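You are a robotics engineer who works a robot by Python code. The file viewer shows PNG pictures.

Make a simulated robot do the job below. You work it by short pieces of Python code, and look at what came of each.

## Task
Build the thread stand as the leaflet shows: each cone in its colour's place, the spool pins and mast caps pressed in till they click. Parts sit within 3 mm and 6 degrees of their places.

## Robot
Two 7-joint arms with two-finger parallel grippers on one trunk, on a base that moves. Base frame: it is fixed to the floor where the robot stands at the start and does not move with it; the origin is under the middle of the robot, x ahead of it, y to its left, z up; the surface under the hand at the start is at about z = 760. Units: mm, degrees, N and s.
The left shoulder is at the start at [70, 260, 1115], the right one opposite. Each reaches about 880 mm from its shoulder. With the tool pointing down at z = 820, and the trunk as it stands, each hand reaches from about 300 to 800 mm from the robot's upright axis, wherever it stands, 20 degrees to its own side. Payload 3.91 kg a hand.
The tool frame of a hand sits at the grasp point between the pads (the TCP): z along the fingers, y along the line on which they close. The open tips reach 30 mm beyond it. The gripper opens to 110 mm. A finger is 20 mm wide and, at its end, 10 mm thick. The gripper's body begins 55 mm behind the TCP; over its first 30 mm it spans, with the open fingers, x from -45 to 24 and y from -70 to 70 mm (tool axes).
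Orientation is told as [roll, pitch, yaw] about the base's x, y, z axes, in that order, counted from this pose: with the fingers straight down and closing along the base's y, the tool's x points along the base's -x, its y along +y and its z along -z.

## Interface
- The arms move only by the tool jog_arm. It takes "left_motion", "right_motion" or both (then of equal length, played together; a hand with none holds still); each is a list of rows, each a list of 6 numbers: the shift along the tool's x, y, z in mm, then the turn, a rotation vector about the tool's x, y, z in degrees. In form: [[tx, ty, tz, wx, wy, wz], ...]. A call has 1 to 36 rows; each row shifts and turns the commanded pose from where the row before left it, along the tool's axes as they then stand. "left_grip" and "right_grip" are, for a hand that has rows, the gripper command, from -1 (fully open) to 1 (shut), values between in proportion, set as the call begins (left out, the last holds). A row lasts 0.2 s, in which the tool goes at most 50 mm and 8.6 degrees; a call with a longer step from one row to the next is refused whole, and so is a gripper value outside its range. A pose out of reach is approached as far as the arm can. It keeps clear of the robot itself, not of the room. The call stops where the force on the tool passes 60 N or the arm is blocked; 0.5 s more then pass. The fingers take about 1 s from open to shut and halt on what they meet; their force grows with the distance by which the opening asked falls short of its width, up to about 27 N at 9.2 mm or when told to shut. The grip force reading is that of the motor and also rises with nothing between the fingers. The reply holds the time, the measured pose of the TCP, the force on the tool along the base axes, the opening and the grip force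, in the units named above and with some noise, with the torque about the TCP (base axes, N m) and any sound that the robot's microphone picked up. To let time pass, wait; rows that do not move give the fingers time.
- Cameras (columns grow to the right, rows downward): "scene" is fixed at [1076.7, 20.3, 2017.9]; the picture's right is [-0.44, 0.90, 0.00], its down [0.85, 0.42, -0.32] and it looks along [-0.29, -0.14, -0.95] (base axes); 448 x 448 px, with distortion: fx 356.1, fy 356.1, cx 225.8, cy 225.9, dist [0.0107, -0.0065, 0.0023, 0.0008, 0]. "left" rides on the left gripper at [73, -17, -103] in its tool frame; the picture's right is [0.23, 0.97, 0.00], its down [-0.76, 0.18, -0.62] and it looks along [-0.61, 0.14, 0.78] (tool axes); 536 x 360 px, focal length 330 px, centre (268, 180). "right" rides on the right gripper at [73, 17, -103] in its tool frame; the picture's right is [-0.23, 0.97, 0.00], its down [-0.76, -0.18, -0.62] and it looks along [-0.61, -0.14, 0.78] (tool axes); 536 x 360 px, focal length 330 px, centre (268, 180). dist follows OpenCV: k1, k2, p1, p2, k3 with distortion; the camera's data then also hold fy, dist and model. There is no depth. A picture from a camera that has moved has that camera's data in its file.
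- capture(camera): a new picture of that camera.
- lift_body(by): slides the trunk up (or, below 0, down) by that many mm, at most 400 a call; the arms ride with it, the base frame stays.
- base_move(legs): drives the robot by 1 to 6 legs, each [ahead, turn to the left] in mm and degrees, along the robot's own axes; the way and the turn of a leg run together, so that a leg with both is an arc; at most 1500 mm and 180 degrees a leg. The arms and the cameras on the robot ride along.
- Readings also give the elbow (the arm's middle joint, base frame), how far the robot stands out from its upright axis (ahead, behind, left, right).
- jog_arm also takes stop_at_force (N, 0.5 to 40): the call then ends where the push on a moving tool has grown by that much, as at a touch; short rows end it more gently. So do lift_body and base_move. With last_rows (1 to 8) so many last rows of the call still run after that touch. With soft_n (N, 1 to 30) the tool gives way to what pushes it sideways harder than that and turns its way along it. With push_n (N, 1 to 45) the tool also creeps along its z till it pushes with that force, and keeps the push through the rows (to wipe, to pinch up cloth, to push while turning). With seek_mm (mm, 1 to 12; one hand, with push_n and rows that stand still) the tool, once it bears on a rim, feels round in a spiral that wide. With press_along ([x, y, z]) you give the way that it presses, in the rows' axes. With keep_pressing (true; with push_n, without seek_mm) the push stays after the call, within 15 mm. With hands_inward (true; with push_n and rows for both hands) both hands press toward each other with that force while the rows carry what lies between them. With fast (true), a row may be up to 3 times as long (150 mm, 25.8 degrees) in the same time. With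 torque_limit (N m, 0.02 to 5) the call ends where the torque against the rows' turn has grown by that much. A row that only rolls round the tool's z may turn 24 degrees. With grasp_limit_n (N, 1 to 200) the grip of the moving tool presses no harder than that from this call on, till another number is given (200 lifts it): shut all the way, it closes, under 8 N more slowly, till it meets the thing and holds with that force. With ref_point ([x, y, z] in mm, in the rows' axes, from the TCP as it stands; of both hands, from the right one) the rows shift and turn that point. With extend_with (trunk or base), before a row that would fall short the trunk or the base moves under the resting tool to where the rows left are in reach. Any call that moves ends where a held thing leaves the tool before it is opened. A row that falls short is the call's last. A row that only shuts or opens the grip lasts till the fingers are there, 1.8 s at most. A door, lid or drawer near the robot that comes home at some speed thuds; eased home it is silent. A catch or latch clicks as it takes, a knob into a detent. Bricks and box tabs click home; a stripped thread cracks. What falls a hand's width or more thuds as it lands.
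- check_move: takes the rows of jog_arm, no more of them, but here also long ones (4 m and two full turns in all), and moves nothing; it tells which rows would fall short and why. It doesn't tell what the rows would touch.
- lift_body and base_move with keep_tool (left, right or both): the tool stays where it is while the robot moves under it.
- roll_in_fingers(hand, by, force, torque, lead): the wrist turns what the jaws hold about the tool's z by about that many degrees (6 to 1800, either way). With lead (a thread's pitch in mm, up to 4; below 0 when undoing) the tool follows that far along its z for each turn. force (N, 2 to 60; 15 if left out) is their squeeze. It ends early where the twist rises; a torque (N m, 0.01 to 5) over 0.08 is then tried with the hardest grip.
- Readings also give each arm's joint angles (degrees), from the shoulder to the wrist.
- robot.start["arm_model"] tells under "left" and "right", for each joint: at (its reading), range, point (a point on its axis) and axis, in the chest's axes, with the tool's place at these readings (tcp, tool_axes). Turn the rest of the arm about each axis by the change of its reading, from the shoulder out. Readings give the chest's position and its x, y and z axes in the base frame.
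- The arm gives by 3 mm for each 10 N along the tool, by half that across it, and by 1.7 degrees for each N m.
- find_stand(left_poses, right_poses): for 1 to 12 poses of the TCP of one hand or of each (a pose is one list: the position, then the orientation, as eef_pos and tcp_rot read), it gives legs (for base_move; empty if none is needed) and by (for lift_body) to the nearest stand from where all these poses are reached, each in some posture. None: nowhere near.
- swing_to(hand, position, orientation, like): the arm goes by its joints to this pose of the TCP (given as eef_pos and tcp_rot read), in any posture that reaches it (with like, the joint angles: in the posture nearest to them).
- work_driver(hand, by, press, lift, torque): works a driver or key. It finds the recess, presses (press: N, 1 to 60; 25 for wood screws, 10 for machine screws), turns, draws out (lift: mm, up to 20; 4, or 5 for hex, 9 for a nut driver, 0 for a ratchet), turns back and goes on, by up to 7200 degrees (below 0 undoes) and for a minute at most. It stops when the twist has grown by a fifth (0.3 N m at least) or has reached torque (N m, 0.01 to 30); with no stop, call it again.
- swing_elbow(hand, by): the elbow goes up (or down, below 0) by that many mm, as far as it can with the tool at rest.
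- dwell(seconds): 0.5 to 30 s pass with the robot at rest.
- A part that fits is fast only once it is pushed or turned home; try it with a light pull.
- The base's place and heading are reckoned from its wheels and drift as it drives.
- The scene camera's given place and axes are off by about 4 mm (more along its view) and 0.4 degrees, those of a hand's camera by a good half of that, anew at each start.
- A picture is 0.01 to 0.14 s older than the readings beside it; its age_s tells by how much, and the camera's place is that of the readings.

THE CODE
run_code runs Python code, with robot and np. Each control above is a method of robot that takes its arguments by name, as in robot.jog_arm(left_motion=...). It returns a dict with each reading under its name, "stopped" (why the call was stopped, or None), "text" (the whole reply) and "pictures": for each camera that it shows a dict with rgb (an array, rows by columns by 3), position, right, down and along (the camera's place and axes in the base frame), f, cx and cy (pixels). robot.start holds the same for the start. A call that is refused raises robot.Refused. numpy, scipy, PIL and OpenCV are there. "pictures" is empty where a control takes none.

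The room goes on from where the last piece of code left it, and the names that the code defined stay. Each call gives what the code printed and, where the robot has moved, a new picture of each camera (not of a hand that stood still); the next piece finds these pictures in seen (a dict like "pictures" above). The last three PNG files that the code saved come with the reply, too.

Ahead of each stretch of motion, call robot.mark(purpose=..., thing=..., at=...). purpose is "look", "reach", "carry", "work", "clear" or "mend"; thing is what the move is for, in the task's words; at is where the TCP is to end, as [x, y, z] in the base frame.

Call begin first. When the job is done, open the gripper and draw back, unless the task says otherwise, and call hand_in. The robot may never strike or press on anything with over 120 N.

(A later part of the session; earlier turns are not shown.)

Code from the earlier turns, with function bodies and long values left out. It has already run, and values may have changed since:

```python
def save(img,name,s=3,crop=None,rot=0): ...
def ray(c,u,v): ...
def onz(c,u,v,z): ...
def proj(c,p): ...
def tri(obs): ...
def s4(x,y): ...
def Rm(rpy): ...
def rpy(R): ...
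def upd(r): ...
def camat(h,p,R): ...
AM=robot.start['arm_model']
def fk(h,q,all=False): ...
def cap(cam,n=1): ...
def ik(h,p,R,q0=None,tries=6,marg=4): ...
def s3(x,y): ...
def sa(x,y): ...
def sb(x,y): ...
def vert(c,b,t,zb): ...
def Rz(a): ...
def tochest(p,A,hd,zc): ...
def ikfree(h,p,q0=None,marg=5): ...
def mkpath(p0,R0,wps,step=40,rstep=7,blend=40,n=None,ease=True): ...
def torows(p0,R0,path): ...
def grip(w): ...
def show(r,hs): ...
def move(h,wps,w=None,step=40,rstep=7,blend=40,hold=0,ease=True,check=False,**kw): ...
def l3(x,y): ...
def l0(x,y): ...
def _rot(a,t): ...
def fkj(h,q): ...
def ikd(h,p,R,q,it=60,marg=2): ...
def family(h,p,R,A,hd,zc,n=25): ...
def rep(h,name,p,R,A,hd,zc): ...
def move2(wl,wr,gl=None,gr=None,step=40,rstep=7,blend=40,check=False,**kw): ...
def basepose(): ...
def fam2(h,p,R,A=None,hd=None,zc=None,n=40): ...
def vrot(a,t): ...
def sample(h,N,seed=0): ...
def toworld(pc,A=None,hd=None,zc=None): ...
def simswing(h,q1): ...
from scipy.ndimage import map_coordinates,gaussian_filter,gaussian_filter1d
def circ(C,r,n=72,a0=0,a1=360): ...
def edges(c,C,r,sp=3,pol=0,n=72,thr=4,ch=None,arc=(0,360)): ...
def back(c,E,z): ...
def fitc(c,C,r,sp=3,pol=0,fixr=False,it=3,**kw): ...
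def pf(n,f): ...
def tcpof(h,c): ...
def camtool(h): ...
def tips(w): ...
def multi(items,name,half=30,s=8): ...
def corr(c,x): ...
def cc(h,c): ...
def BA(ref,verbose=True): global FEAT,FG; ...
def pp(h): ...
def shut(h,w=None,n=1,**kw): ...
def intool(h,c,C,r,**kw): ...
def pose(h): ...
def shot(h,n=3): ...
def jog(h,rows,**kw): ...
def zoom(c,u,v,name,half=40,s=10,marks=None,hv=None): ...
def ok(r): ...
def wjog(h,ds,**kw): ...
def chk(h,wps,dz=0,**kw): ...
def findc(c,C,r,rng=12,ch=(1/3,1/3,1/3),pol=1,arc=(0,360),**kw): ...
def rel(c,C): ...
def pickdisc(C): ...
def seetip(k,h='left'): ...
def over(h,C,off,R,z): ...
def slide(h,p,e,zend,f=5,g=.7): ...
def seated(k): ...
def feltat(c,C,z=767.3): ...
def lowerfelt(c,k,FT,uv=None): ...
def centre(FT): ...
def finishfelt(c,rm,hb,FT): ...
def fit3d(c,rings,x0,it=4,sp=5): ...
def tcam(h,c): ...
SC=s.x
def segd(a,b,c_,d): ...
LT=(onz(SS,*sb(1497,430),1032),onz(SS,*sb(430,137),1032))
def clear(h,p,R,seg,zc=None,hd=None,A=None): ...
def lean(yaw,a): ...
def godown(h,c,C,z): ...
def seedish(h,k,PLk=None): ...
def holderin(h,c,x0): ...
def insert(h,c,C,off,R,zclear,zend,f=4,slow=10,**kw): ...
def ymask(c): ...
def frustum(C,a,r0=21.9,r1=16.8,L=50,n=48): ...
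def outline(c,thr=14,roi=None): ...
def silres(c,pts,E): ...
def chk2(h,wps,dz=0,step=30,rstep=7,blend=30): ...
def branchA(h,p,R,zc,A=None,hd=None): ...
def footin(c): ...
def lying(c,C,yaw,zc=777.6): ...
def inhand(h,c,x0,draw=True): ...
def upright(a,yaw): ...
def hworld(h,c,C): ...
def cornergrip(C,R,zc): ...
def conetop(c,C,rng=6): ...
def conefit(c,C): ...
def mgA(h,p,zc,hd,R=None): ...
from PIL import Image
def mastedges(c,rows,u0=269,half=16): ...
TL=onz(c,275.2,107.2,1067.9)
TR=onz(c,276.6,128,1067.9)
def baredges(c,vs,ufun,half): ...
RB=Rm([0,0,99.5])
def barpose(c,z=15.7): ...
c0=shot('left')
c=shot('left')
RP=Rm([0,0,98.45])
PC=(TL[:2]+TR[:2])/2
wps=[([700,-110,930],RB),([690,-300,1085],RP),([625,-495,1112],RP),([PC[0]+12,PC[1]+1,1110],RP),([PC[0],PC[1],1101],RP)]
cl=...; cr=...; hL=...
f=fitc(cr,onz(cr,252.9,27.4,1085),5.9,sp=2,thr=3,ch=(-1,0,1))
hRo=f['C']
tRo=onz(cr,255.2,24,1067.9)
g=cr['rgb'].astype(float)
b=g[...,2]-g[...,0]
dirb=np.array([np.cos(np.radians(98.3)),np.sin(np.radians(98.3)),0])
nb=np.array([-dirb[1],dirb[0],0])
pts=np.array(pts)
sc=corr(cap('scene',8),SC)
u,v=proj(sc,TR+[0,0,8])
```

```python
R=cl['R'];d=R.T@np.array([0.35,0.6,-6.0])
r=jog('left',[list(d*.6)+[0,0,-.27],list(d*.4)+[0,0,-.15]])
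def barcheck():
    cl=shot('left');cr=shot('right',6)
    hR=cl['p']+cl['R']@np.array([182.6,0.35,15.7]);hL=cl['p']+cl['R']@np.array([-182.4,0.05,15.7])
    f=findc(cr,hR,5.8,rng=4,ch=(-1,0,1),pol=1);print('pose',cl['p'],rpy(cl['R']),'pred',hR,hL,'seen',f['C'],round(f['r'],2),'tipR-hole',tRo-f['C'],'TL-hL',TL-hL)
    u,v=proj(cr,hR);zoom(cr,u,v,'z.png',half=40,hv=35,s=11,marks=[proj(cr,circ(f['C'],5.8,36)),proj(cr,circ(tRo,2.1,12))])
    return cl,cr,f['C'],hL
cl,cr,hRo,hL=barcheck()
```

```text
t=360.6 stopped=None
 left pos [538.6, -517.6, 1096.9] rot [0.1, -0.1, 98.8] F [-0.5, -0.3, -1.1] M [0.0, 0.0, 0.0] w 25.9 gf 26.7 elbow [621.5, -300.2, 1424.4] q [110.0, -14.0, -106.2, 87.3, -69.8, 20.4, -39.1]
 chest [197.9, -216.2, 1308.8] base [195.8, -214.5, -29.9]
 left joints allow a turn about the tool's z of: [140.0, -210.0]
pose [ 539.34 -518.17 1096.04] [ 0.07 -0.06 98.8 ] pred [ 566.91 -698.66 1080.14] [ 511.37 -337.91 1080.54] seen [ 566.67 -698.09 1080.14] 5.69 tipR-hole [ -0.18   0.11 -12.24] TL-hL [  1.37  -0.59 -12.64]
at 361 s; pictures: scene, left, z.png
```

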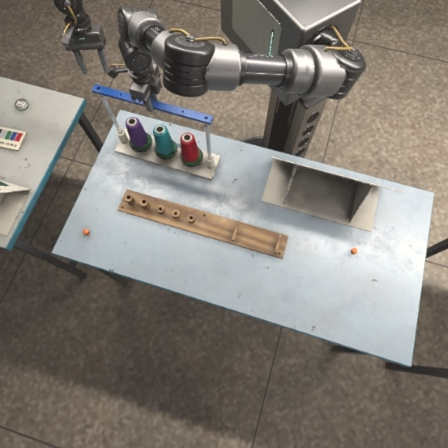

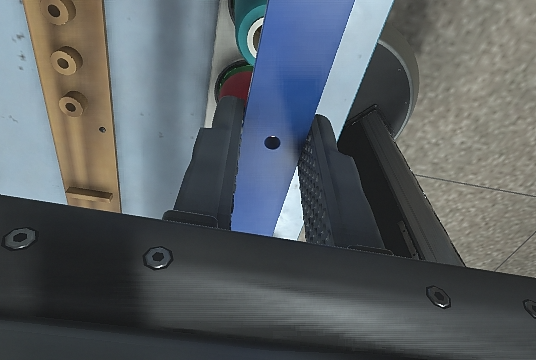

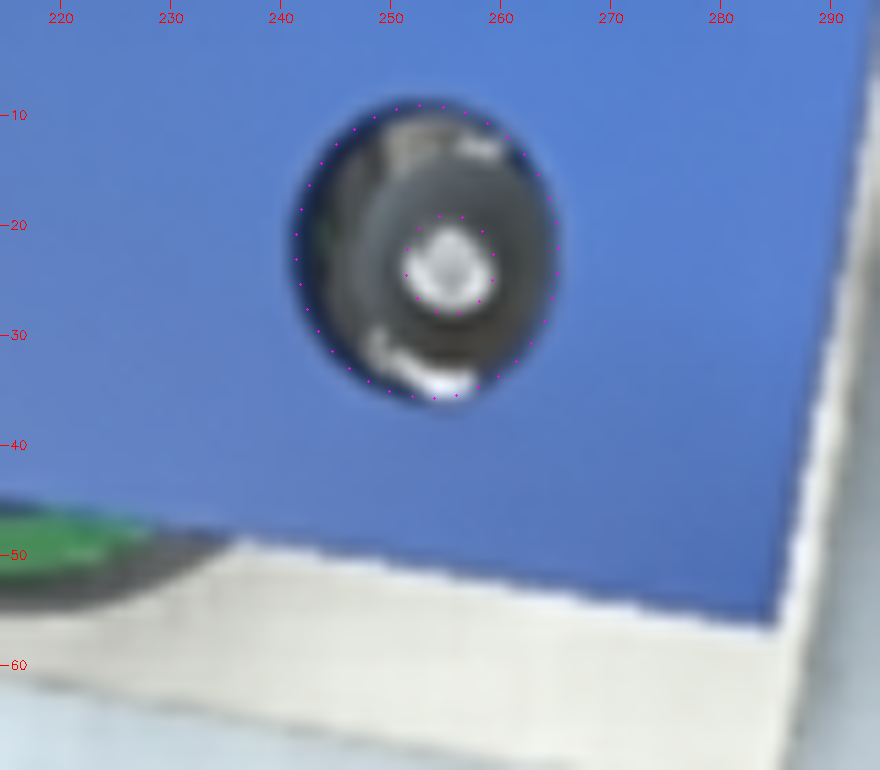

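```python
R=cl['R'];d=R.T@np.array([0.5,-0.1,-2.0])
r=jog('left',[list(d)+[0,0,.12]]+[[0,0,2.5]]*5,stop_at_force=2.5)
cl,cr,hRo,hL=barcheck();barpose(cl)
sc=corr(cap('scene',8),SC)
u,v=proj(sc,TL);zoom(sc,u,v,'z2.png',half=18,s=24,marks=[proj(sc,circ(hL,5.9,16))])
```

```text
t=362.4 stopped=None
 left pos [537.5, -517.2, 1080.7] rot [0.1, -0.1, 98.7] F [-0.1, -0.5, -0.8] M [0.0, -0.04, 0.01] w 25.9 gf 27.0 elbow [627.6, -301.2, 1413.7] q [108.4, -14.2, -107.1, 87.5, -69.1, 18.8, -38.8]
 chest [197.8, -216.3, 1308.8] base [195.8, -214.5, -29.9]
 left joints allow a turn about the tool's z of: [140.0, -210.0]
pose [ 538.76 -517.6  1080.5 ] [ 0.04 -0.1  98.75] pred [ 566.18 -698.1  1064.5 ] [ 510.94 -337.3  1065.11] seen [ 565.64 -697.48 1064.5 ] 5.8 tipR-hole [ 0.85 -0.5   3.4 ] TL-hL [ 1.8  -1.2   2.79]
hole [ 0.16  0.23 15.7 ] 3.19 edges [(np.float64(-2.19), np.float64(-11.59), np.int64(10)), (np.float64(0.18), np.float64(13.03), np.int64(20))]
at 362 s; pictures: scene, left, z.png, z2.png
```

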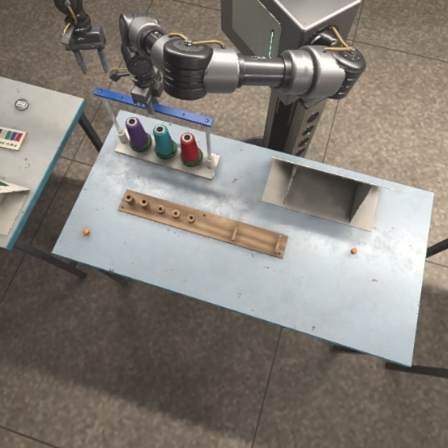

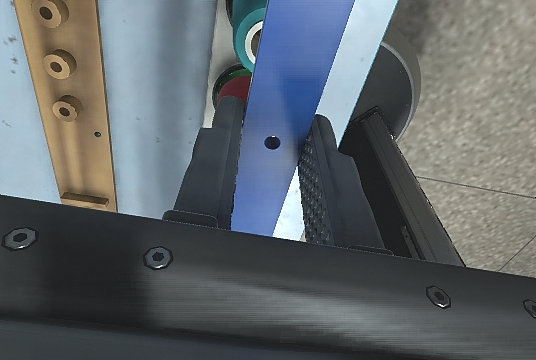

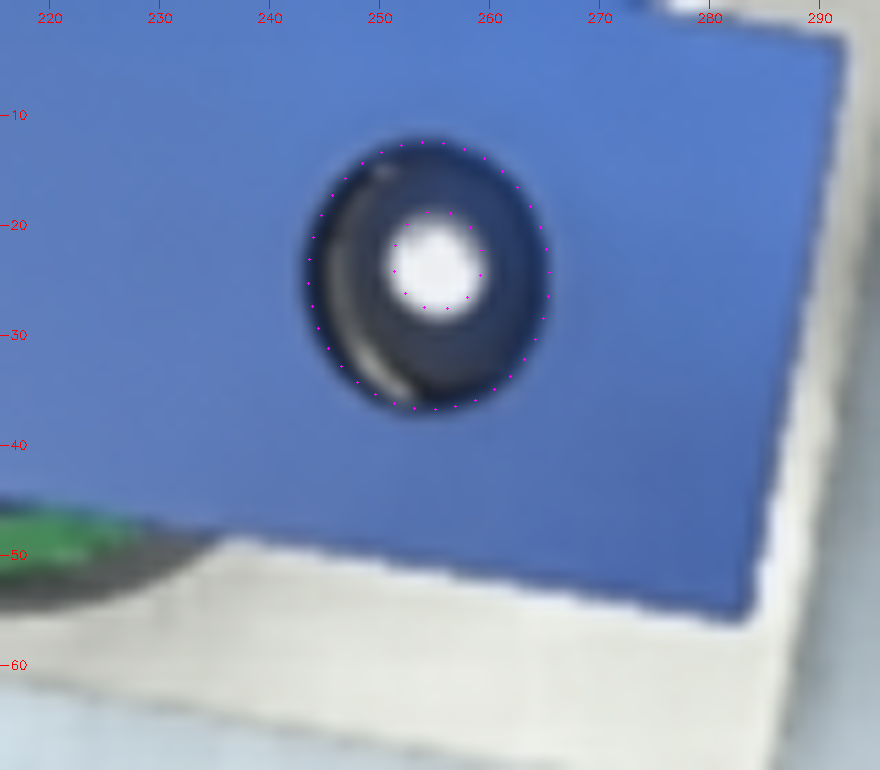

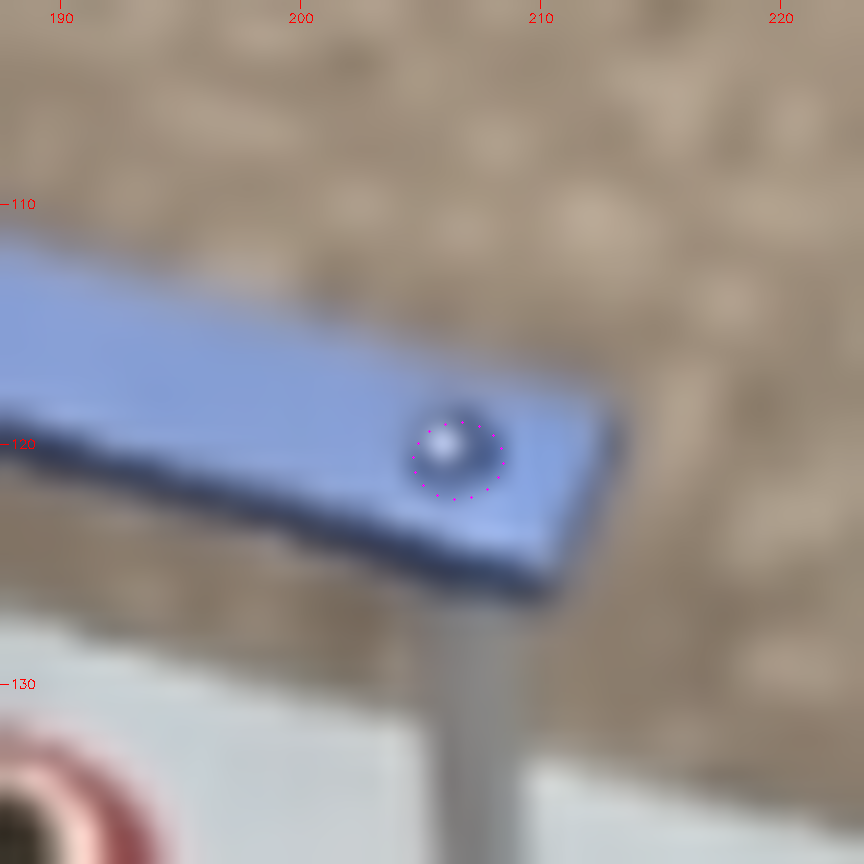

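```python
R=cl['R'];d=R.T@np.array([1.0,-0.5,-3.0])
r=jog('left',[list(d),[0,0,3],[0,0,3]]+[[0,0,2]]*5,stop_at_force=5)
cl,cr,hRo,hL=barcheck();barpose(cl)
sc=corr(cap('scene',8),SC)
u,v=proj(sc,TL);zoom(sc,u,v,'z2.png',half=18,s=24,marks=[proj(sc,circ(hL,5.9,16))])
```

```text
t=364.1 stopped=stopped in row 6 (left hand): the force on the tool changed by as much as was asked; the commanded pose now lies on the row's line, as far along as the tool got
 left pos [540.7, -518.5, 1070.0] rot [0.1, -0.1, 98.7] F [0.8, 0.8, -1.2] M [0.0, -0.01, 0.03] w 25.9 gf 26.6 elbow [626.3, -304.5, 1403.9] q [107.2, -14.4, -108.0, 86.8, -68.6, 17.9, -39.3]
 chest [197.7, -216.4, 1308.7] base [195.8, -214.5, -29.9]
 left joints allow a turn about the tool's z of: [140.0, -210.0]
 stopped in row 6 (left hand): the force on the tool changed by as much as was asked; the commanded pose now lies on the row's line, as far along as the tool got
pose [ 540.71 -518.75 1070.43] [ 0.06 -0.11 98.72] pred [ 568.02 -699.26 1054.37] [ 513.   -338.44 1055.08] seen [ 567.95 -698.62 1054.37] 6.05 tipR-hole [-1.46  0.63 13.53] TL-hL [-0.26 -0.07 12.82]
hole [ 0.17  0.22 15.7 ] 3.2 edges [(np.float64(-2.14), np.float64(-11.58), np.int64(10)), (np.float64(0.16), np.float64(13.02), np.int64(20))]
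at 364 s; pictures: scene, left, z.png, z2.png
```

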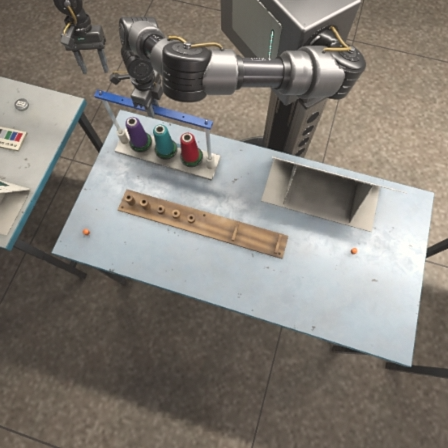

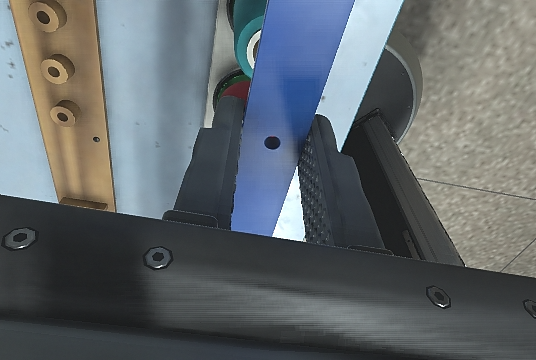

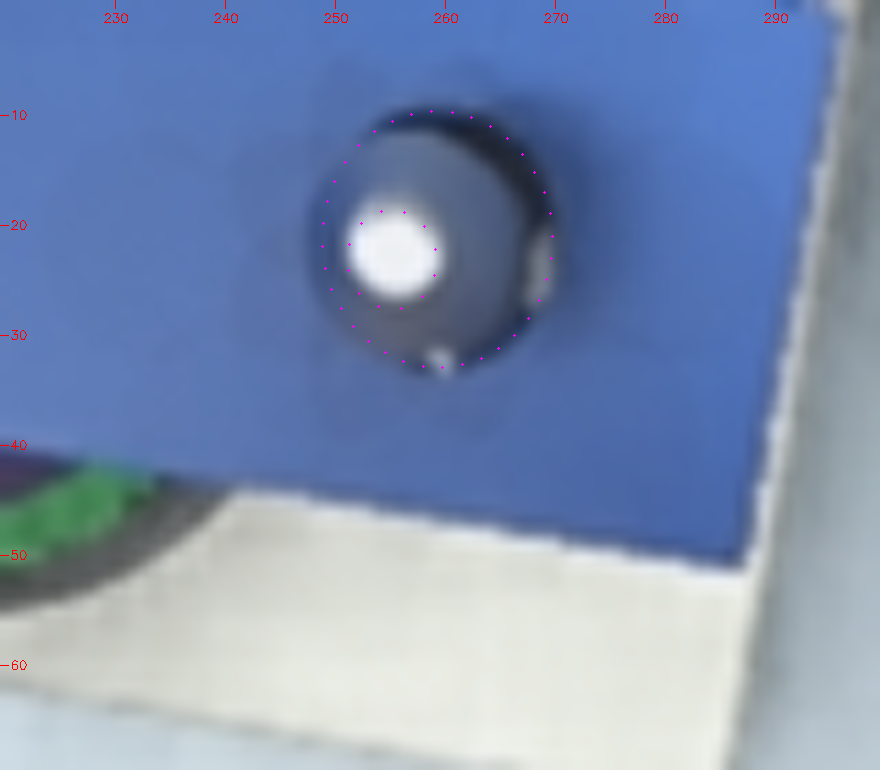

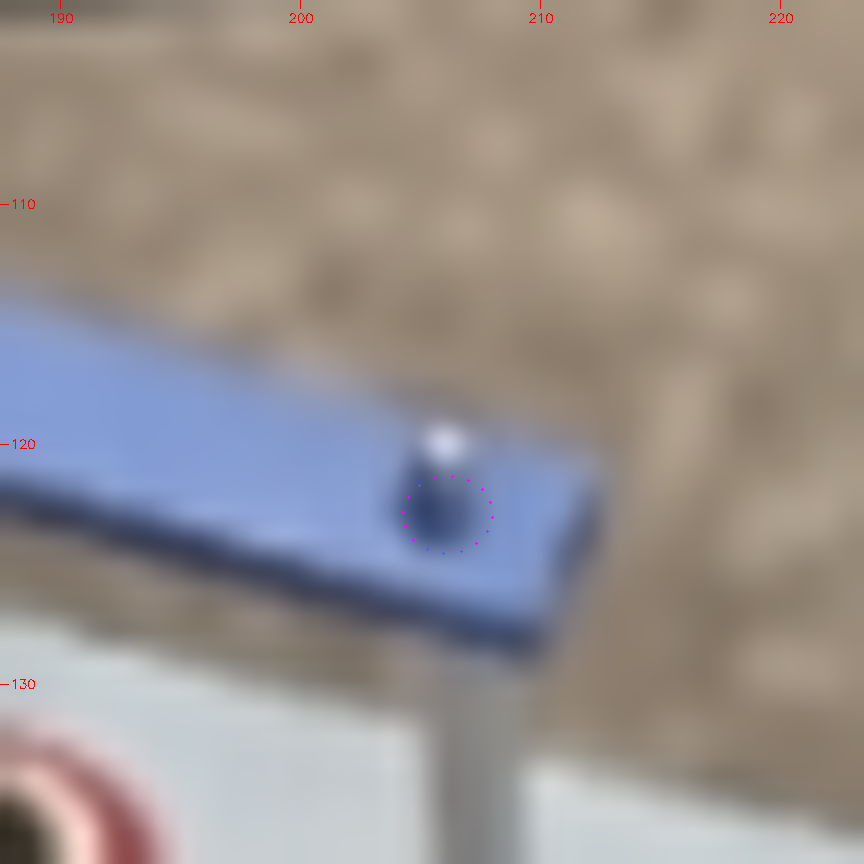

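```python
r=jog('left',[[0,0,2],[0,0,1.8],[0,0,0],[0,0,0]])
cl,cr,hRo,hL=barcheck();barpose(cl)
# plan for cap 2
sc=corr(cap('scene',8),SC)
g=sc['rgb'].astype(float);o=g[...,0]-g[...,2]
for (u,v) in ((86,232),(354,251)):
    W=np.clip(o[v-7:v+8,u-7:u+8]-60,0,None);yy,xx=np.mgrid[v-7:v+8,u-7:u+8];uu,vv=(W*xx).sum()/W.sum(),(W*yy).sum()/W.sum();print(uu,vv,onz(sc,uu,vv,770),onz(sc,uu,vv,775))
```

```text
t=365.1 stopped=None
 left pos [540.3, -518.5, 1069.9] rot [0.1, -0.1, 98.7] F [0.2, 0.1, 7.2] M [0.03, 0.0, -0.02] w 25.9 gf 27.2 elbow [626.3, -304.5, 1403.9] q [107.2, -14.5, -108.0, 86.6, -68.6, 17.9, -39.4]
 chest [195.7, -214.6, 1308.9] base [195.8, -214.5, -29.9]
 left joints allow a turn about the tool's z of: [140.0, -210.0]
pose [ 540.35 -518.75 1070.31] [ 0.05 -0.1  98.71] pred [ 567.63 -699.28 1054.29] [ 512.66 -338.44 1054.93] seen [ 568.49 -698.22 1054.29] 6.02 tipR-hole [-2.    0.23 13.61] TL-hL [ 0.08 -0.06 12.97]
hole [ 0.17  0.23 15.7 ] 3.19 edges [(np.float64(-2.18), np.float64(-11.6), np.int64(10)), (np.float64(0.18), np.float64(13.03), np.int64(20))]
85.5045719035744 231.24522028262678 [ 956.53 -625.04  770.  ] [ 957.01 -622.45  775.  ]
353.9795191451469 250.29029385574356 [582.35 280.35 770.  ] [584.33 279.31 775.  ]
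at 365 s; pictures: scene, z.png
```

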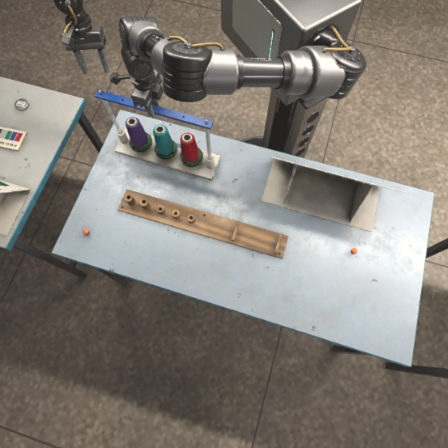

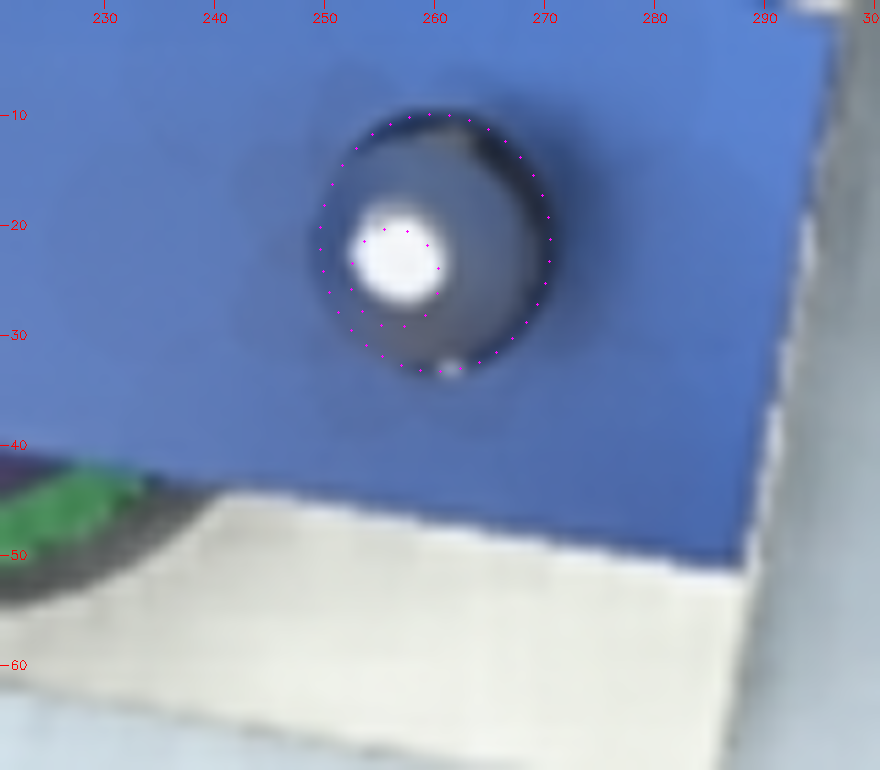

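```python
C2=np.array([583,280.])
print(LT)
for yaw in (150,170,189,210):
    R=Rm([0,0,yaw])
    for z in (880,792):
        m,q,pts=branchA('left',[C2[0],C2[1],z],R,1309)
        if q is None: print(yaw,z,'none');continue
        print(yaw,z,round(m),q.round(),'elbow',pts[3].round(),'j5',pts[4].round(),'upper %.0f fore %.0f wrist %.0f'%(segd(pts[1],pts[3],*LT),segd(pts[3],pts[4],*LT),segd(pts[4],pts[6],*LT)))
for nm,uv,z in (('plate far corner',(371.5,229.5),762),('gusset foot',(350,221),762),('gusset1 foot',(285,203),762),('plate far R',(262,201),762)):
    print(nm,onz(sc,*uv,z))
zoom(sc,340,210,'z.png',half=60,hv=55,s=7)
RC=Rm([0,0,189])
wps=[([540.4,-518.7,1112],RP),([660,-440,1105],Rm([0,0,115])),([780,-150,1030],Rm([0,0,150])),([730,150,950],Rm([0,0,180])),([C2[0]+30,C2[1]-10,900],RC),([C2[0],C2[1],870],RC)]
print(chk2('left',wps,step=42),chk('left',wps+[([C2[0],C2[1],790],RC)]))
```

```text
(array([ 449.24,  304.62, 1032.  ]), array([ 514.69, -102.34, 1032.  ]))
150 880 18 [  86.  118. -129.  112.  -49.  -13. -102.] elbow [ 423.  354. 1301.] j5 [ 588.  296. 1146.] upper 272 fore 177 wrist 129
150 792 1 [ 122.  130. -146.   97.  -61.  -23. -119.] elbow [ 380.  329. 1168.] j5 [ 584.  310. 1053.] upper 154 fore 86 wrist 132
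170 880 18 [  90.  119. -129.  112.  -53.  -13.  -83.] elbow [ 413.  355. 1290.] j5 [ 588.  297. 1145.] upper 263 fore 175 wrist 129
170 792 3 [ 124.  132. -144.   96.  -65.  -25. -101.] elbow [ 371.  322. 1153.] j5 [ 583.  313. 1052.] upper 145 fore 77 wrist 132
189 880 27 [  58.  110. -120.  113.  -30.   -9.  -57.] elbow [ 485.  341. 1351.] j5 [ 588.  292. 1146.] upper 297 fore 177 wrist 129
189 792 5 [ 126.  134. -142.   96.  -68.  -26.  -83.] elbow [ 367.  318. 1144.] j5 [ 582.  314. 1051.] upper 140 fore 71 wrist 132
210 880 25 [  62.  111. -122.  113.  -32.  -10.  -37.] elbow [ 476.  344. 1345.] j5 [ 588.  292. 1146.] upper 296 fore 177 wrist 129
210 792 2 [ 123.  131. -145.   97.  -64.  -24.  -60.] elbow [ 374.  325. 1158.] j5 [ 583.  312. 1053.] upper 148 fore 80 wrist 132
plate far corner [475.6  311.95 762.  ]
gusset foot [479.8 229.9 762. ]
gusset1 foot [521.94 -14.66 762.  ]
plate far R [553.59 -95.97 762.  ]
26 every row is in reach
25 every row is in reach
True True
at 365 s; pictures: scene, z.png
```

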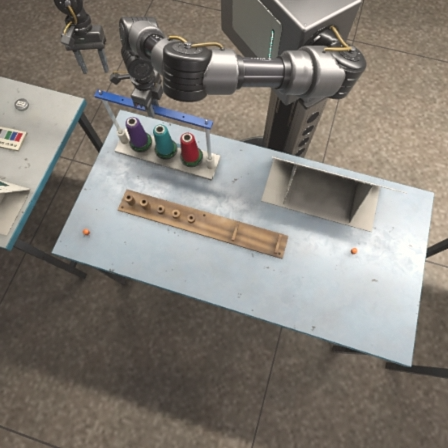

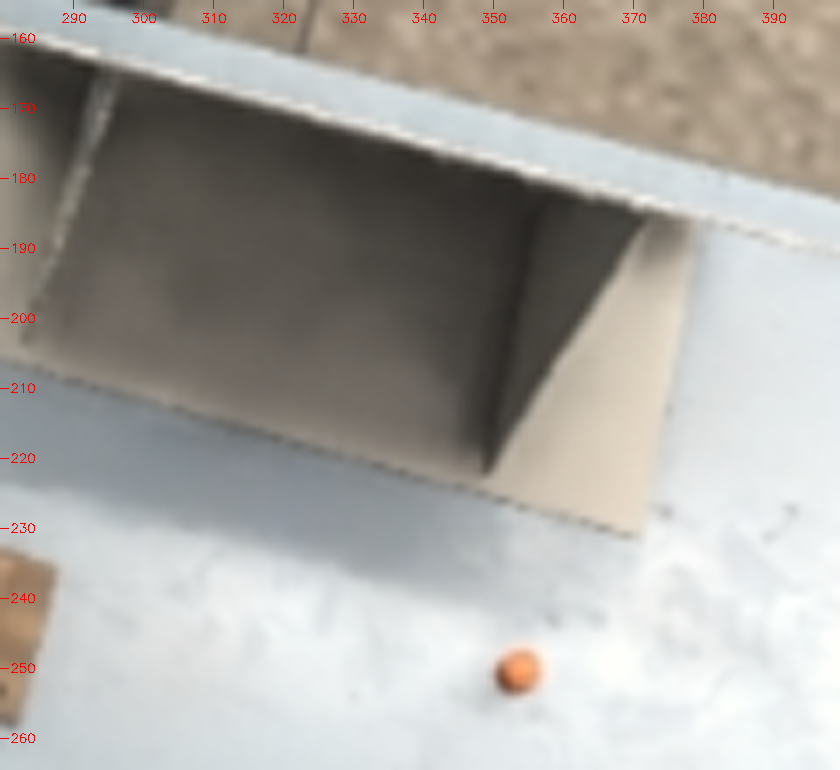

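```python
print(np.array(AM['left']['range']).T)
for R in (RC,lean(189,-12),lean(240,12),lean(240,-12),lean(150,-12)):
    clear('left',[583,280,792],R,LT)
clear('left',[583,280,870],RC,LT)
```

```text
[[ -66.  -23. -147.    2.  -84. -115. -172.]
 [ 170.  147.  147.  144.   84.  115.  172.]]
[583 280 792] [   0.    0. -171.] err 0
    [-10.  92. -77. 101.  -4.  -9. -50.] elbow [ 579.  303. 1292.] upper 268 fore 139 j5 139 j6 137
    [  26.   92. -111.  101.   -6.   -9.  -51.] elbow [ 572.  307. 1292.] upper 268 fore 138 j5 138 j6 137
    [  59.   94. -141.  101.   -9.   -9.  -52.] elbow [ 562.  313. 1290.] upper 266 fore 138 j5 138 j6 138
    [ 123.  131. -145.   97.  -64.  -24.  -81.] elbow [ 374.  325. 1158.] upper 148 fore 80 j5 135 j6 138
    [ 136.  142. -132.   93.  -82.  -35.  -89.] elbow [ 350.  285. 1090.] upper 117 fore 38 j5 130 j6 138
[583 280 792] [   0.  -12. -171.] err 0
    [ -8.  90. -68.  95. -23.   3. -50.] elbow [ 581.  301. 1281.] upper 262 fore 181 j5 182 j6 176
    [  7.  90. -83.  95. -23.   3. -50.] elbow [ 581.  301. 1281.] upper 262 fore 181 j5 182 j6 176
    [  39.   90. -115.   95.  -23.    3.  -50.] elbow [ 580.  302. 1281.] upper 262 fore 181 j5 182 j6 176
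    [  69.   91. -145.   95.  -24.    3.  -50.] elbow [ 578.  303. 1280.] upper 262 fore 181 j5 182 j6 176
[583 280 792] [   0.   12. -120.] err 0
    [ 10.  91. -95. 107.  -5. -28.   1.] elbow [ 576.  304. 1283.] upper 263 fore 119 j5 119 j6 116
    [-13.  91. -73. 107.  -5. -28.   1.] elbow [ 578.  303. 1283.] upper 263 fore 119 j5 119 j6 117
    [  55.   91. -140.  107.   -6.  -28.    1.] elbow [ 572.  307. 1283.] upper 263 fore 119 j5 119 j6 117
    [ 128.  142. -140.  103.  -65.  -44.  -36.] elbow [ 328.  296. 1113.] upper 145 fore 40 j5 99 j6 117
[583 280 792] [   0.  -12. -120.] err 0
    [-23.  92. -64.  93.  -3.  10.   1.] elbow [ 580.  302. 1288.] upper 266 fore 156 j5 156 j6 162
    [ 10.  91. -95.  93.  -5.  10.  -0.] elbow [ 576.  305. 1288.] upper 266 fore 156 j5 156 j6 162
    [  44.   92. -127.   93.   -6.   10.   -1.] elbow [ 571.  308. 1287.] upper 265 fore 157 j5 157 j6 162
    [ 128.  129. -145.   85.  -72.  -11.  -35.] elbow [ 400.  323. 1153.] upper 132 fore 91 j5 165 j6 162
[583 280 792] [  0. -12. 150.] err 0
    [  69.   90. -143.   99.  -28.   -8.  -85.] elbow [ 585.  299. 1278.] upper 261 fore 179 j5 180 j6 168
    [  47.   90. -121.   99.  -29.   -8.  -86.] elbow [ 584.  299. 1278.] upper 260 fore 179 j5 180 j6 168
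    [  33.   90. -107.   99.  -29.   -8.  -86.] elbow [ 583.  299. 1277.] upper 260 fore 179 j5 180 j6 168
    [ 16.  90. -89.  99. -29.  -8. -86.] elbow [ 583.  300. 1277.] upper 260 fore 179 j5 180 j6 168
    [-11.  90. -63.  99. -29.  -8. -86.] elbow [ 582.  300. 1277.] upper 260 fore 179 j5 180 j6 168
[583 280 870] [   0.    0. -171.] err 0
    [ -7. 104. -81. 112.  -2.  -8. -49.] elbow [ 583.  295. 1371.] upper 296 fore 171 j5 171 j6 131
    [-27. 106. -68. 112.   6.  -8. -46.] elbow [ 610.  277. 1370.] upper 295 fore 172 j5 172 j6 131
    [  22.  104. -100.  112.  -12.   -8.  -52.] elbow [ 548.  315. 1366.] upper 297 fore 171 j5 171 j6 131
    [  40.  106. -112.  112.  -19.   -9.  -54.] elbow [ 523.  327. 1359.] upper 297 fore 171 j5 171 j6 131
    [  61.  109. -123.  112.  -29.  -10.  -57.] elbow [ 487.  341. 1342.] upper 294 fore 171 j5 171 j6 131
    [  78.  114. -130.  111.  -40.  -12.  -61.] elbow [ 450.  351. 1317.] upper 284 fore 171 j5 171 j6 131
    [  91.  119. -132.  110.  -51.  -14.  -64.] elbow [ 417.  354. 1284.] upper 257 fore 169 j5 171 j6 131
    [ 104.  125. -131.  109.  -64.  -17.  -68.] elbow [ 384.  350. 1239.] upper 222 fore 155 j5 171 j6 131
at 365 s; pictures: none, as the robot has not moved
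```

```python
robot.mark(purpose='clear',thing='bar',at=[540.4,-518.7,1112])
r=jog('left',[[0,0,-1.5],[0,0,-0.5],[0,0,0],[0,0,-6],[0,0,-16],[0,0,-18]],left_grip=grip(52))
cl=shot('left');CB2=cl
Image.fromarray(cl['rgb']).resize((1072,720),Image.LANCZOS).save('l.png')
robot.mark(purpose='reach',thing='mast cap',at=[583,280,792])
r=move('left',wps[1:],step=42,w=48)
c=shot('left');print(c['p'],rpy(c['R']))
u,v=proj(c,[583,280,772]);zoom(c,u,v,'z.png',half=40,s=10)
```

```text
t=366.8 stopped=None
 left pos [541.5, -518.8, 1108.6] rot [0.1, -0.1, 98.7] F [-0.5, -0.2, 0.3] M [0.03, 0.01, 0.01] w 51.8 gf 0.1 elbow [623.3, -297.3, 1431.5] q [111.1, -13.8, -105.2, 86.9, -70.7, 21.5, -39.6]
 chest [196.6, -216.1, 1308.9] base [195.8, -214.5, -29.9]
 left joints allow a turn about the tool's z of: [140.0, -210.0]
t=372.1 stopped=None
 left pos [582.6, 277.6, 869.6] rot [0.2, -0.1, -171.3] F [-0.3, 0.2, 0.0] M [0.01, -0.01, 0.01] w 47.9 gf 0.0 elbow [403.0, 349.3, 1265.2] q [97.0, 121.9, -132.4, 109.8, -56.2, -14.8, -66.6]
 chest [197.0, -215.9, 1309.7] base [195.8, -214.5, -29.9]
 left joints allow a turn about the tool's z of: [110.0, -240.0]
[582.58 277.77 869.32] [   0.31   -0.04 -171.3 ]
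at 372 s; pictures: scene, left, l.png, z.png
```

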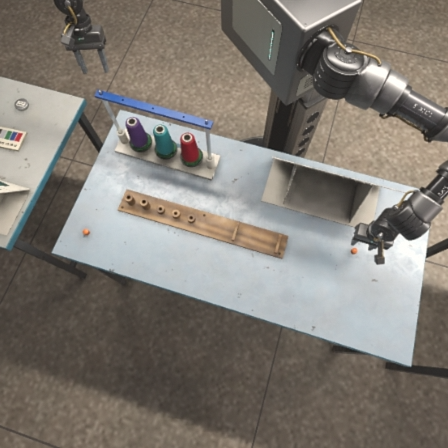

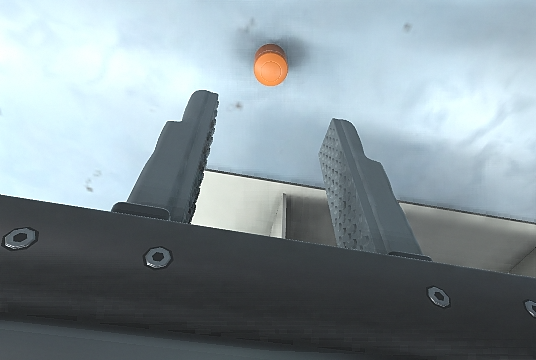

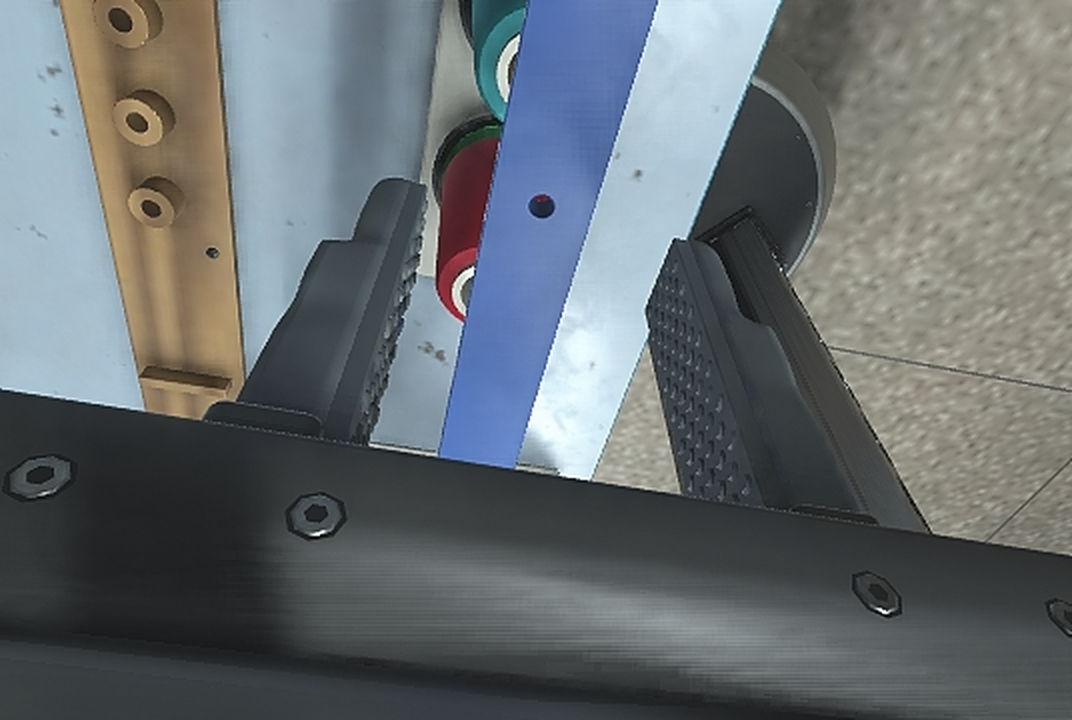

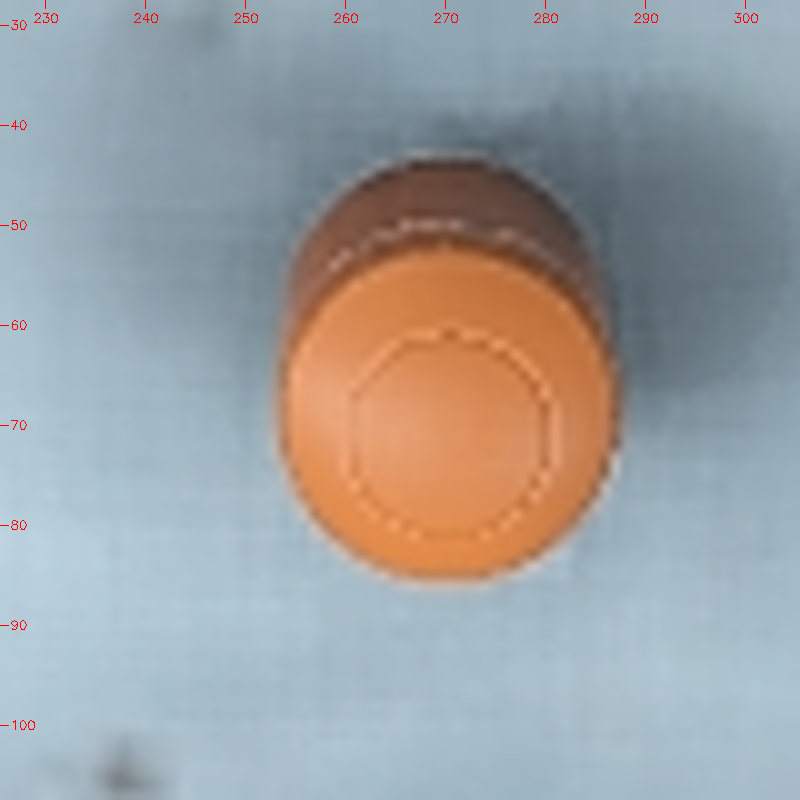

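```python
fb=fitc(c,onz(c,270.2,59,759.5),10.5,sp=2,ch=(-1,0,1),pol=1,arc=(-80,80),thr=2);print(fb['C'],fb['r'],fb['n'],fb['mad'])
for z in (774,776,778,780,782):
    f=fitc(c,onz(c,270.3,68.8,z),10.5,sp=1.5,ch=(1,0,0),pol=0,thr=3);print(z,f['C'],round(f['r'],2),f['n'],round(f['mad'],2),onz(c,270.5,71,z+4))
r=upd(robot.swing_elbow(hand='left',by=75));show(r,['left'])
c=shot('left');print(c['p'],rpy(c['R']))
print(chk('left',[([583,280,792],RC)]))
```

```text
[584.22 278.08 759.5 ] 9.94178096422784 72 0.03442976200749204
774 [583.84 277.83 774.  ] 9.57 71 0.06 [584.13 277.85 778.  ]
776 [584.68 278.12 776.  ] 11.01 55 0.16 [584.81 278.15 780.  ]
778 [585.35 278.43 778.  ] 10.89 55 0.16 [585.49 278.44 782.  ]
780 [586.01 278.7  780.  ] 10.77 54 0.16 [586.17 278.73 784.  ]
782 [586.68 279.   782.  ] 10.66 55 0.16 [586.85 279.03 786.  ]
t=373.5 stopped=None
 left pos [583.2, 276.7, 870.2] rot [0.3, -0.1, -171.2] F [-0.4, 1.0, -0.7] M [0.0, 0.0, 0.01] w 47.9 gf 0.1 elbow [478.2, 340.4, 1339.3] q [63.4, 110.4, -124.1, 111.9, -30.8, -9.6, -58.4]
 chest [197.3, -216.8, 1305.9] base [195.8, -214.5, -29.9]
[583.62 277.04 870.1 ] [   0.24   -0.05 -171.17]
2 every row is in reach
True
at 373 s; pictures: scene
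```

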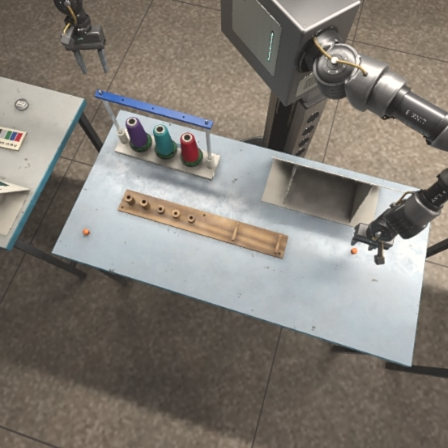

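```python
fb=findc(c,[584.2,278,759.5],10,rng=4,ch=(-1,0,1),pol=1,arc=(-80,80));print(fb['C'],fb['r'])
r=godown('left',c,fb['C'],794)
c=shot('left');print(c['p'],rpy(c['R']))
fb=findc(c,[584.2,278,759.5],10,rng=4,ch=(-1,0,1),pol=1,arc=(-80,80));print(fb['C'],fb['r'],rel(c,fb['C']))
u,v=proj(c,[584.2,278,770]);zoom(c,u,v,'z.png',half=75,hv=60,s=6,marks=[proj(c,circ(fb['C'],10,36)),proj(c,circ(fb['C']+[0,0,15.5],10,36)),proj(c,circ(fb['C']+[0,0,19],6,24))])
```

```text
[578.57 275.47 759.5 ] 10.898623159656848
t=374.6 stopped=None
 left pos [576.9, 278.7, 794.7] rot [0.3, -0.1, -171.4] F [0.5, 0.4, 0.4] M [0.04, 0.03, 0.04] w 47.9 gf 0.0 elbow [564.3, 309.8, 1293.3] q [52.4, 93.5, -136.2, 101.9, -6.3, -9.4, -52.7]
 chest [197.3, -215.9, 1309.6] base [195.8, -214.5, -29.9]
 left joints allow a turn about the tool's z of: [120.0, -220.0]
[577.67 278.67 794.  ] [   0.33   -0.11 -171.33]
[584.13 279.07 759.5 ] 9.929425870597289 [ 6.5   0.39 34.49]
at 375 s; pictures: scene, left, z.png
```

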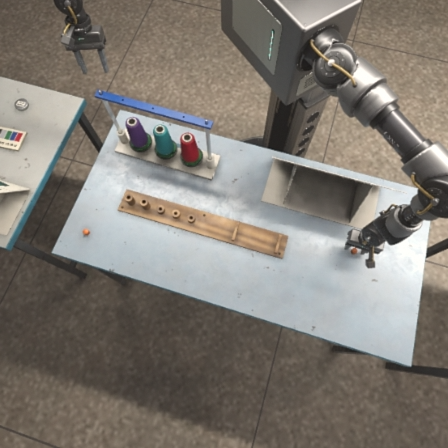

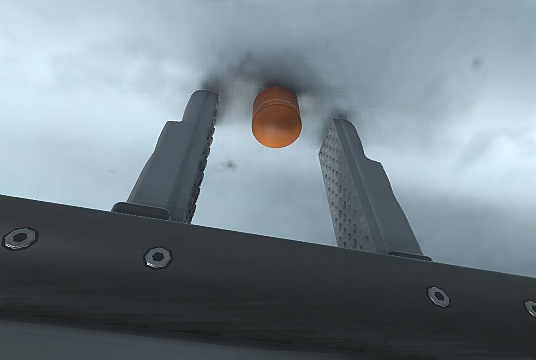

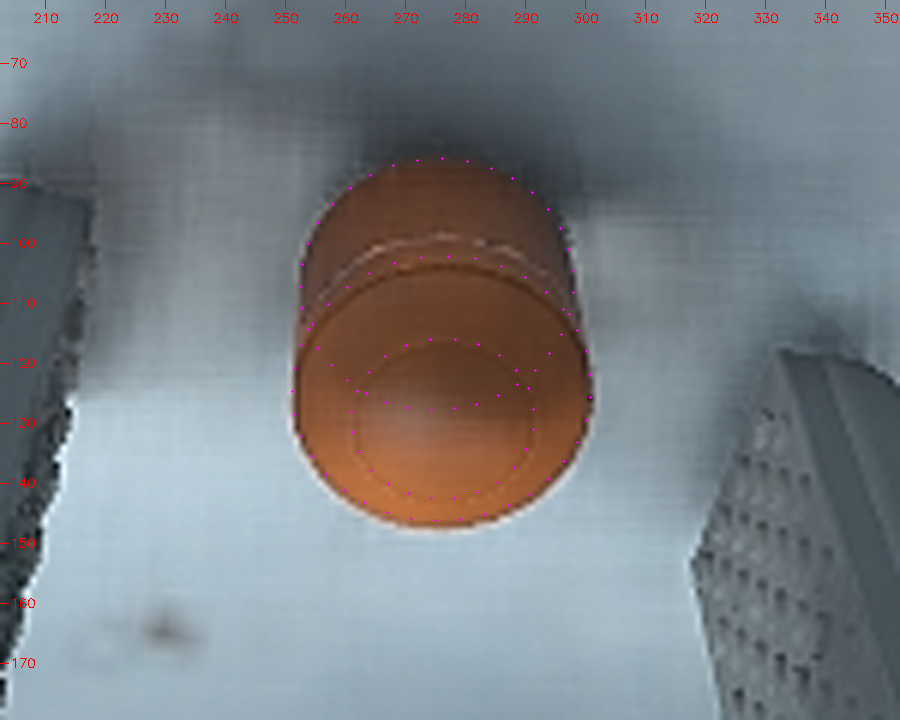

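```python
r=jog('left',[[4,0.3,0.6],[2.5,0.1,0.4]],left_grip=grip(34))
c=shot('left');fb=fitc(c,[584.1,279.1,759.5],10,sp=3,ch=(-1,0,1),pol=1,arc=(-80,80),thr=2);print(c['p'],fb['C'],fb['r'],rel(c,fb['C']))
if np.abs(rel(c,fb['C'])[:2]).max()<1.8:
    r=shut('left',grasp_limit_n=22)
    c0=shot('left');print(c0['p'],rpy(c0['R']))
    u,v=proj(c0,[584.2,279,770]);zoom(c0,u,v,'z.png',half=55,hv=55,s=8,marks=[proj(c0,circ(fb['C'],10,36)),proj(c0,circ(fb['C']+[0,0,16.5],10,36))])
```

```text
t=375.3 stopped=None
 left pos [583.4, 279.7, 791.8] rot [0.3, -0.2, -171.4] F [-0.7, 0.5, -0.2] M [0.0, -0.01, -0.01] w 33.9 gf 0.0 elbow [566.2, 308.6, 1289.3] q [52.6, 93.1, -135.7, 100.9, -6.9, -8.6, -52.4]
 chest [197.5, -216.0, 1309.6] base [195.8, -214.5, -29.9]
 left joints allow a turn about the tool's z of: [120.0, -220.0]
[583.66 278.87 791.79] [584.15 278.65 759.5 ] 9.874412828598675 [ 0.58  0.12 32.29]
t=376.3 stopped=None
 left pos [583.8, 279.6, 791.8] rot [0.3, -0.3, -171.0] F [0.2, -0.6, -0.1] M [0.01, -0.01, 0.01] w 19.5 gf 20.8 elbow [566.2, 308.6, 1289.3] q [52.6, 93.0, -135.6, 100.8, -7.0, -8.5, -52.1]
 chest [197.4, -216.0, 1309.6] base [195.8, -214.5, -29.9]
 left joints allow a turn about the tool's z of: [120.0, -220.0]
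[583.67 279.43 792.16] [   0.32   -0.22 -171.02]
at 376 s; pictures: scene, left, z.png
```

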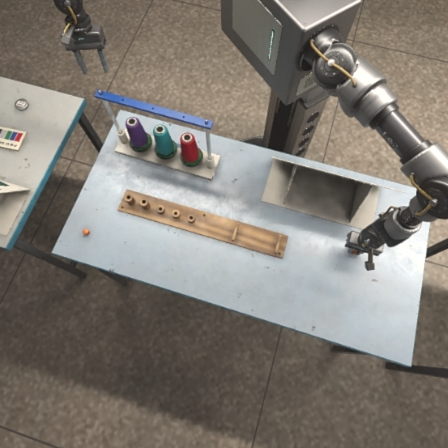

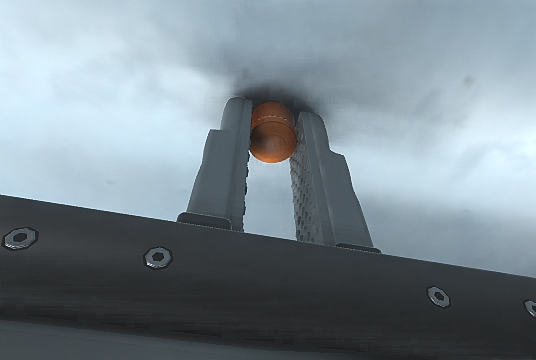

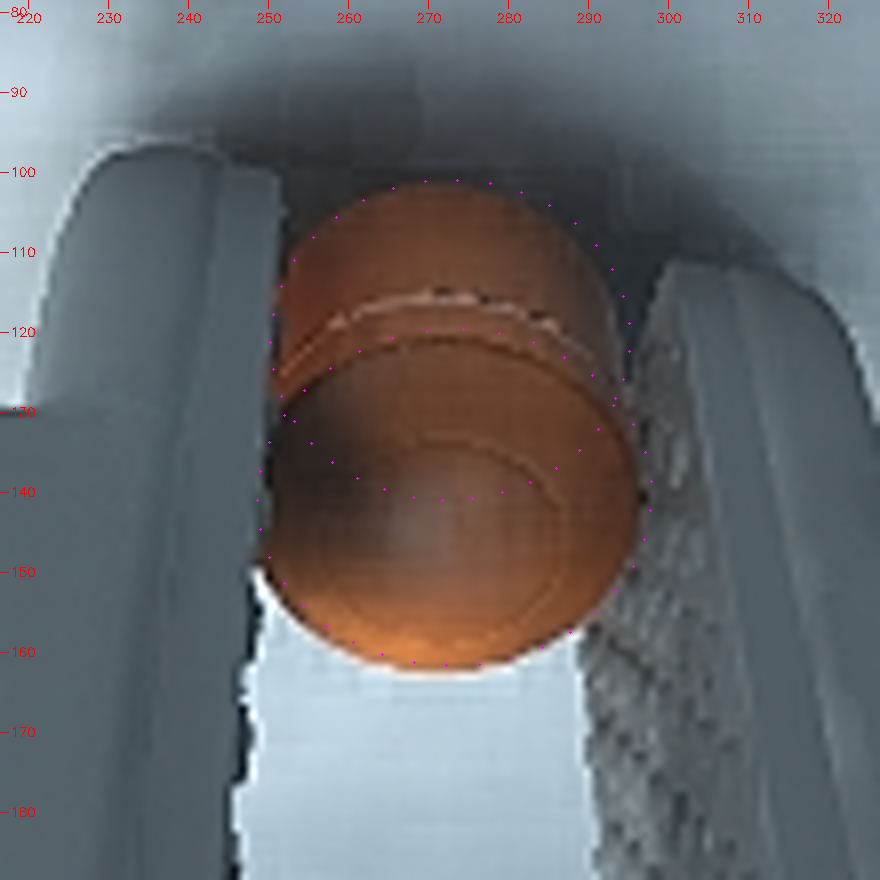

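```python
def capin(h,c,zb=32.5,C0=(0.4,0.1)):
    ct=tcam(h,c)
    a=fitc(ct,[C0[0],C0[1],zb],10,sp=3,ch=(-1,0,1),pol=1,arc=(-60,60),thr=2,fixr=True)
    b=fitc(ct,[C0[0],C0[1],zb-17],10,sp=3,ch=(-1,0,1),pol=1,arc=(120,240),thr=2,fixr=True)
    print('cap bottom',a['C'],a['n'],round(a['mad'],2),'rim',b['C'],b['n'],round(b['mad'],2));return a['C'],b['C']
capin('left',c0)
robot.mark(purpose='carry',thing='mast cap',at=[512.8,-338.5,1087])
r=jog('left',[[0,0,-5],[0,0,-12],[0,0,-12]])
c=shot('left');capin('left',c)
RK=Rm([0,0,165])
wps=[([610,268,890],RC),([730,150,960],Rm([0,0,182])),([760,-130,1060],Rm([0,0,170])),([630,-310,1132],RK),([512.8,-338.5,1131],RK)]
print(chk2('left',wps,step=42),chk('left',wps+[([512.8,-338.5,1075],RK)]))
```

```text
cap bottom [-0.    0.04 32.5 ] 72 0.03 rim [ 0.33  0.14 15.5 ] 72 0.04
t=377.5 stopped=None
 left pos [583.5, 278.3, 821.1] rot [0.3, -0.3, -171.0] F [-0.5, -1.1, 0.2] M [0.01, -0.03, 0.0] w 19.5 gf 20.6 elbow [549.4, 315.9, 1318.2] q [44.2, 98.2, -122.9, 105.3, -11.7, -8.7, -53.7]
 chest [197.4, -216.0, 1309.3] base [195.8, -214.5, -29.9]
 left joints allow a turn about the tool's z of: [120.0, -230.0]
cap bottom [-0.13  0.16 32.5 ] 72 0.04 rim [ 0.32  0.13 15.5 ] 72 0.04
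23 every row is in reach
22 every row is in reach
True True
at 377 s; pictures: scene, left
```

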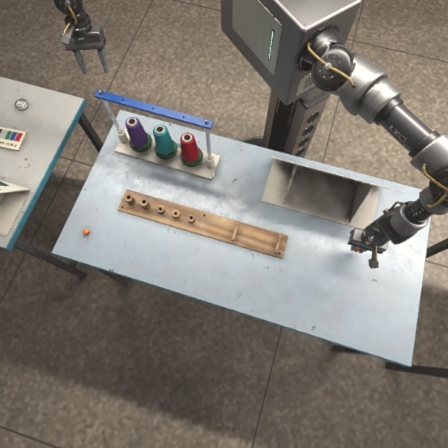

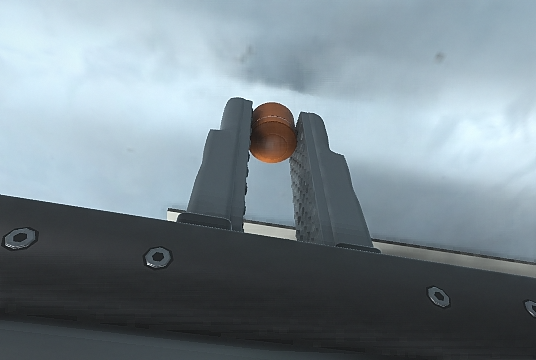

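```python
r=move('left',wps,step=42)
c=shot('left',6);print(c['p'],rpy(c['R']));capin('left',c)
u,v=proj(c,[512.8,-338.5,1064]);zoom(c,u,v,'z.png',half=35,hv=35,s=12,marks=[proj(c,circ([512.8,-338.5,1067.9],2.1,16)),proj(c,circ([512.8,-338.5,1054.4],5.8,36))])
```

```text
t=382.8 stopped=None
 left pos [510.8, -339.4, 1129.2] rot [0.1, 0.3, 165.0] F [-0.3, -0.5, -0.5] M [0.02, 0.01, 0.02] w 19.5 gf 20.9 elbow [679.8, -196.0, 1479.0] q [117.5, 4.5, -99.8, 133.2, -65.8, 14.7, 54.5]
 chest [197.5, -216.1, 1309.2] base [195.8, -214.5, -29.9]
 left joints allow a turn about the tool's z of: [220.0, -110.0]
[ 511.12 -339.12 1129.27] [ -0.02   0.22 164.97]
cap bottom [-0.01 -0.04 32.5 ] 72 0.1 rim [ 0.35  0.04 15.5 ] 72 0.05
at 383 s; pictures: scene, left, z.png
```

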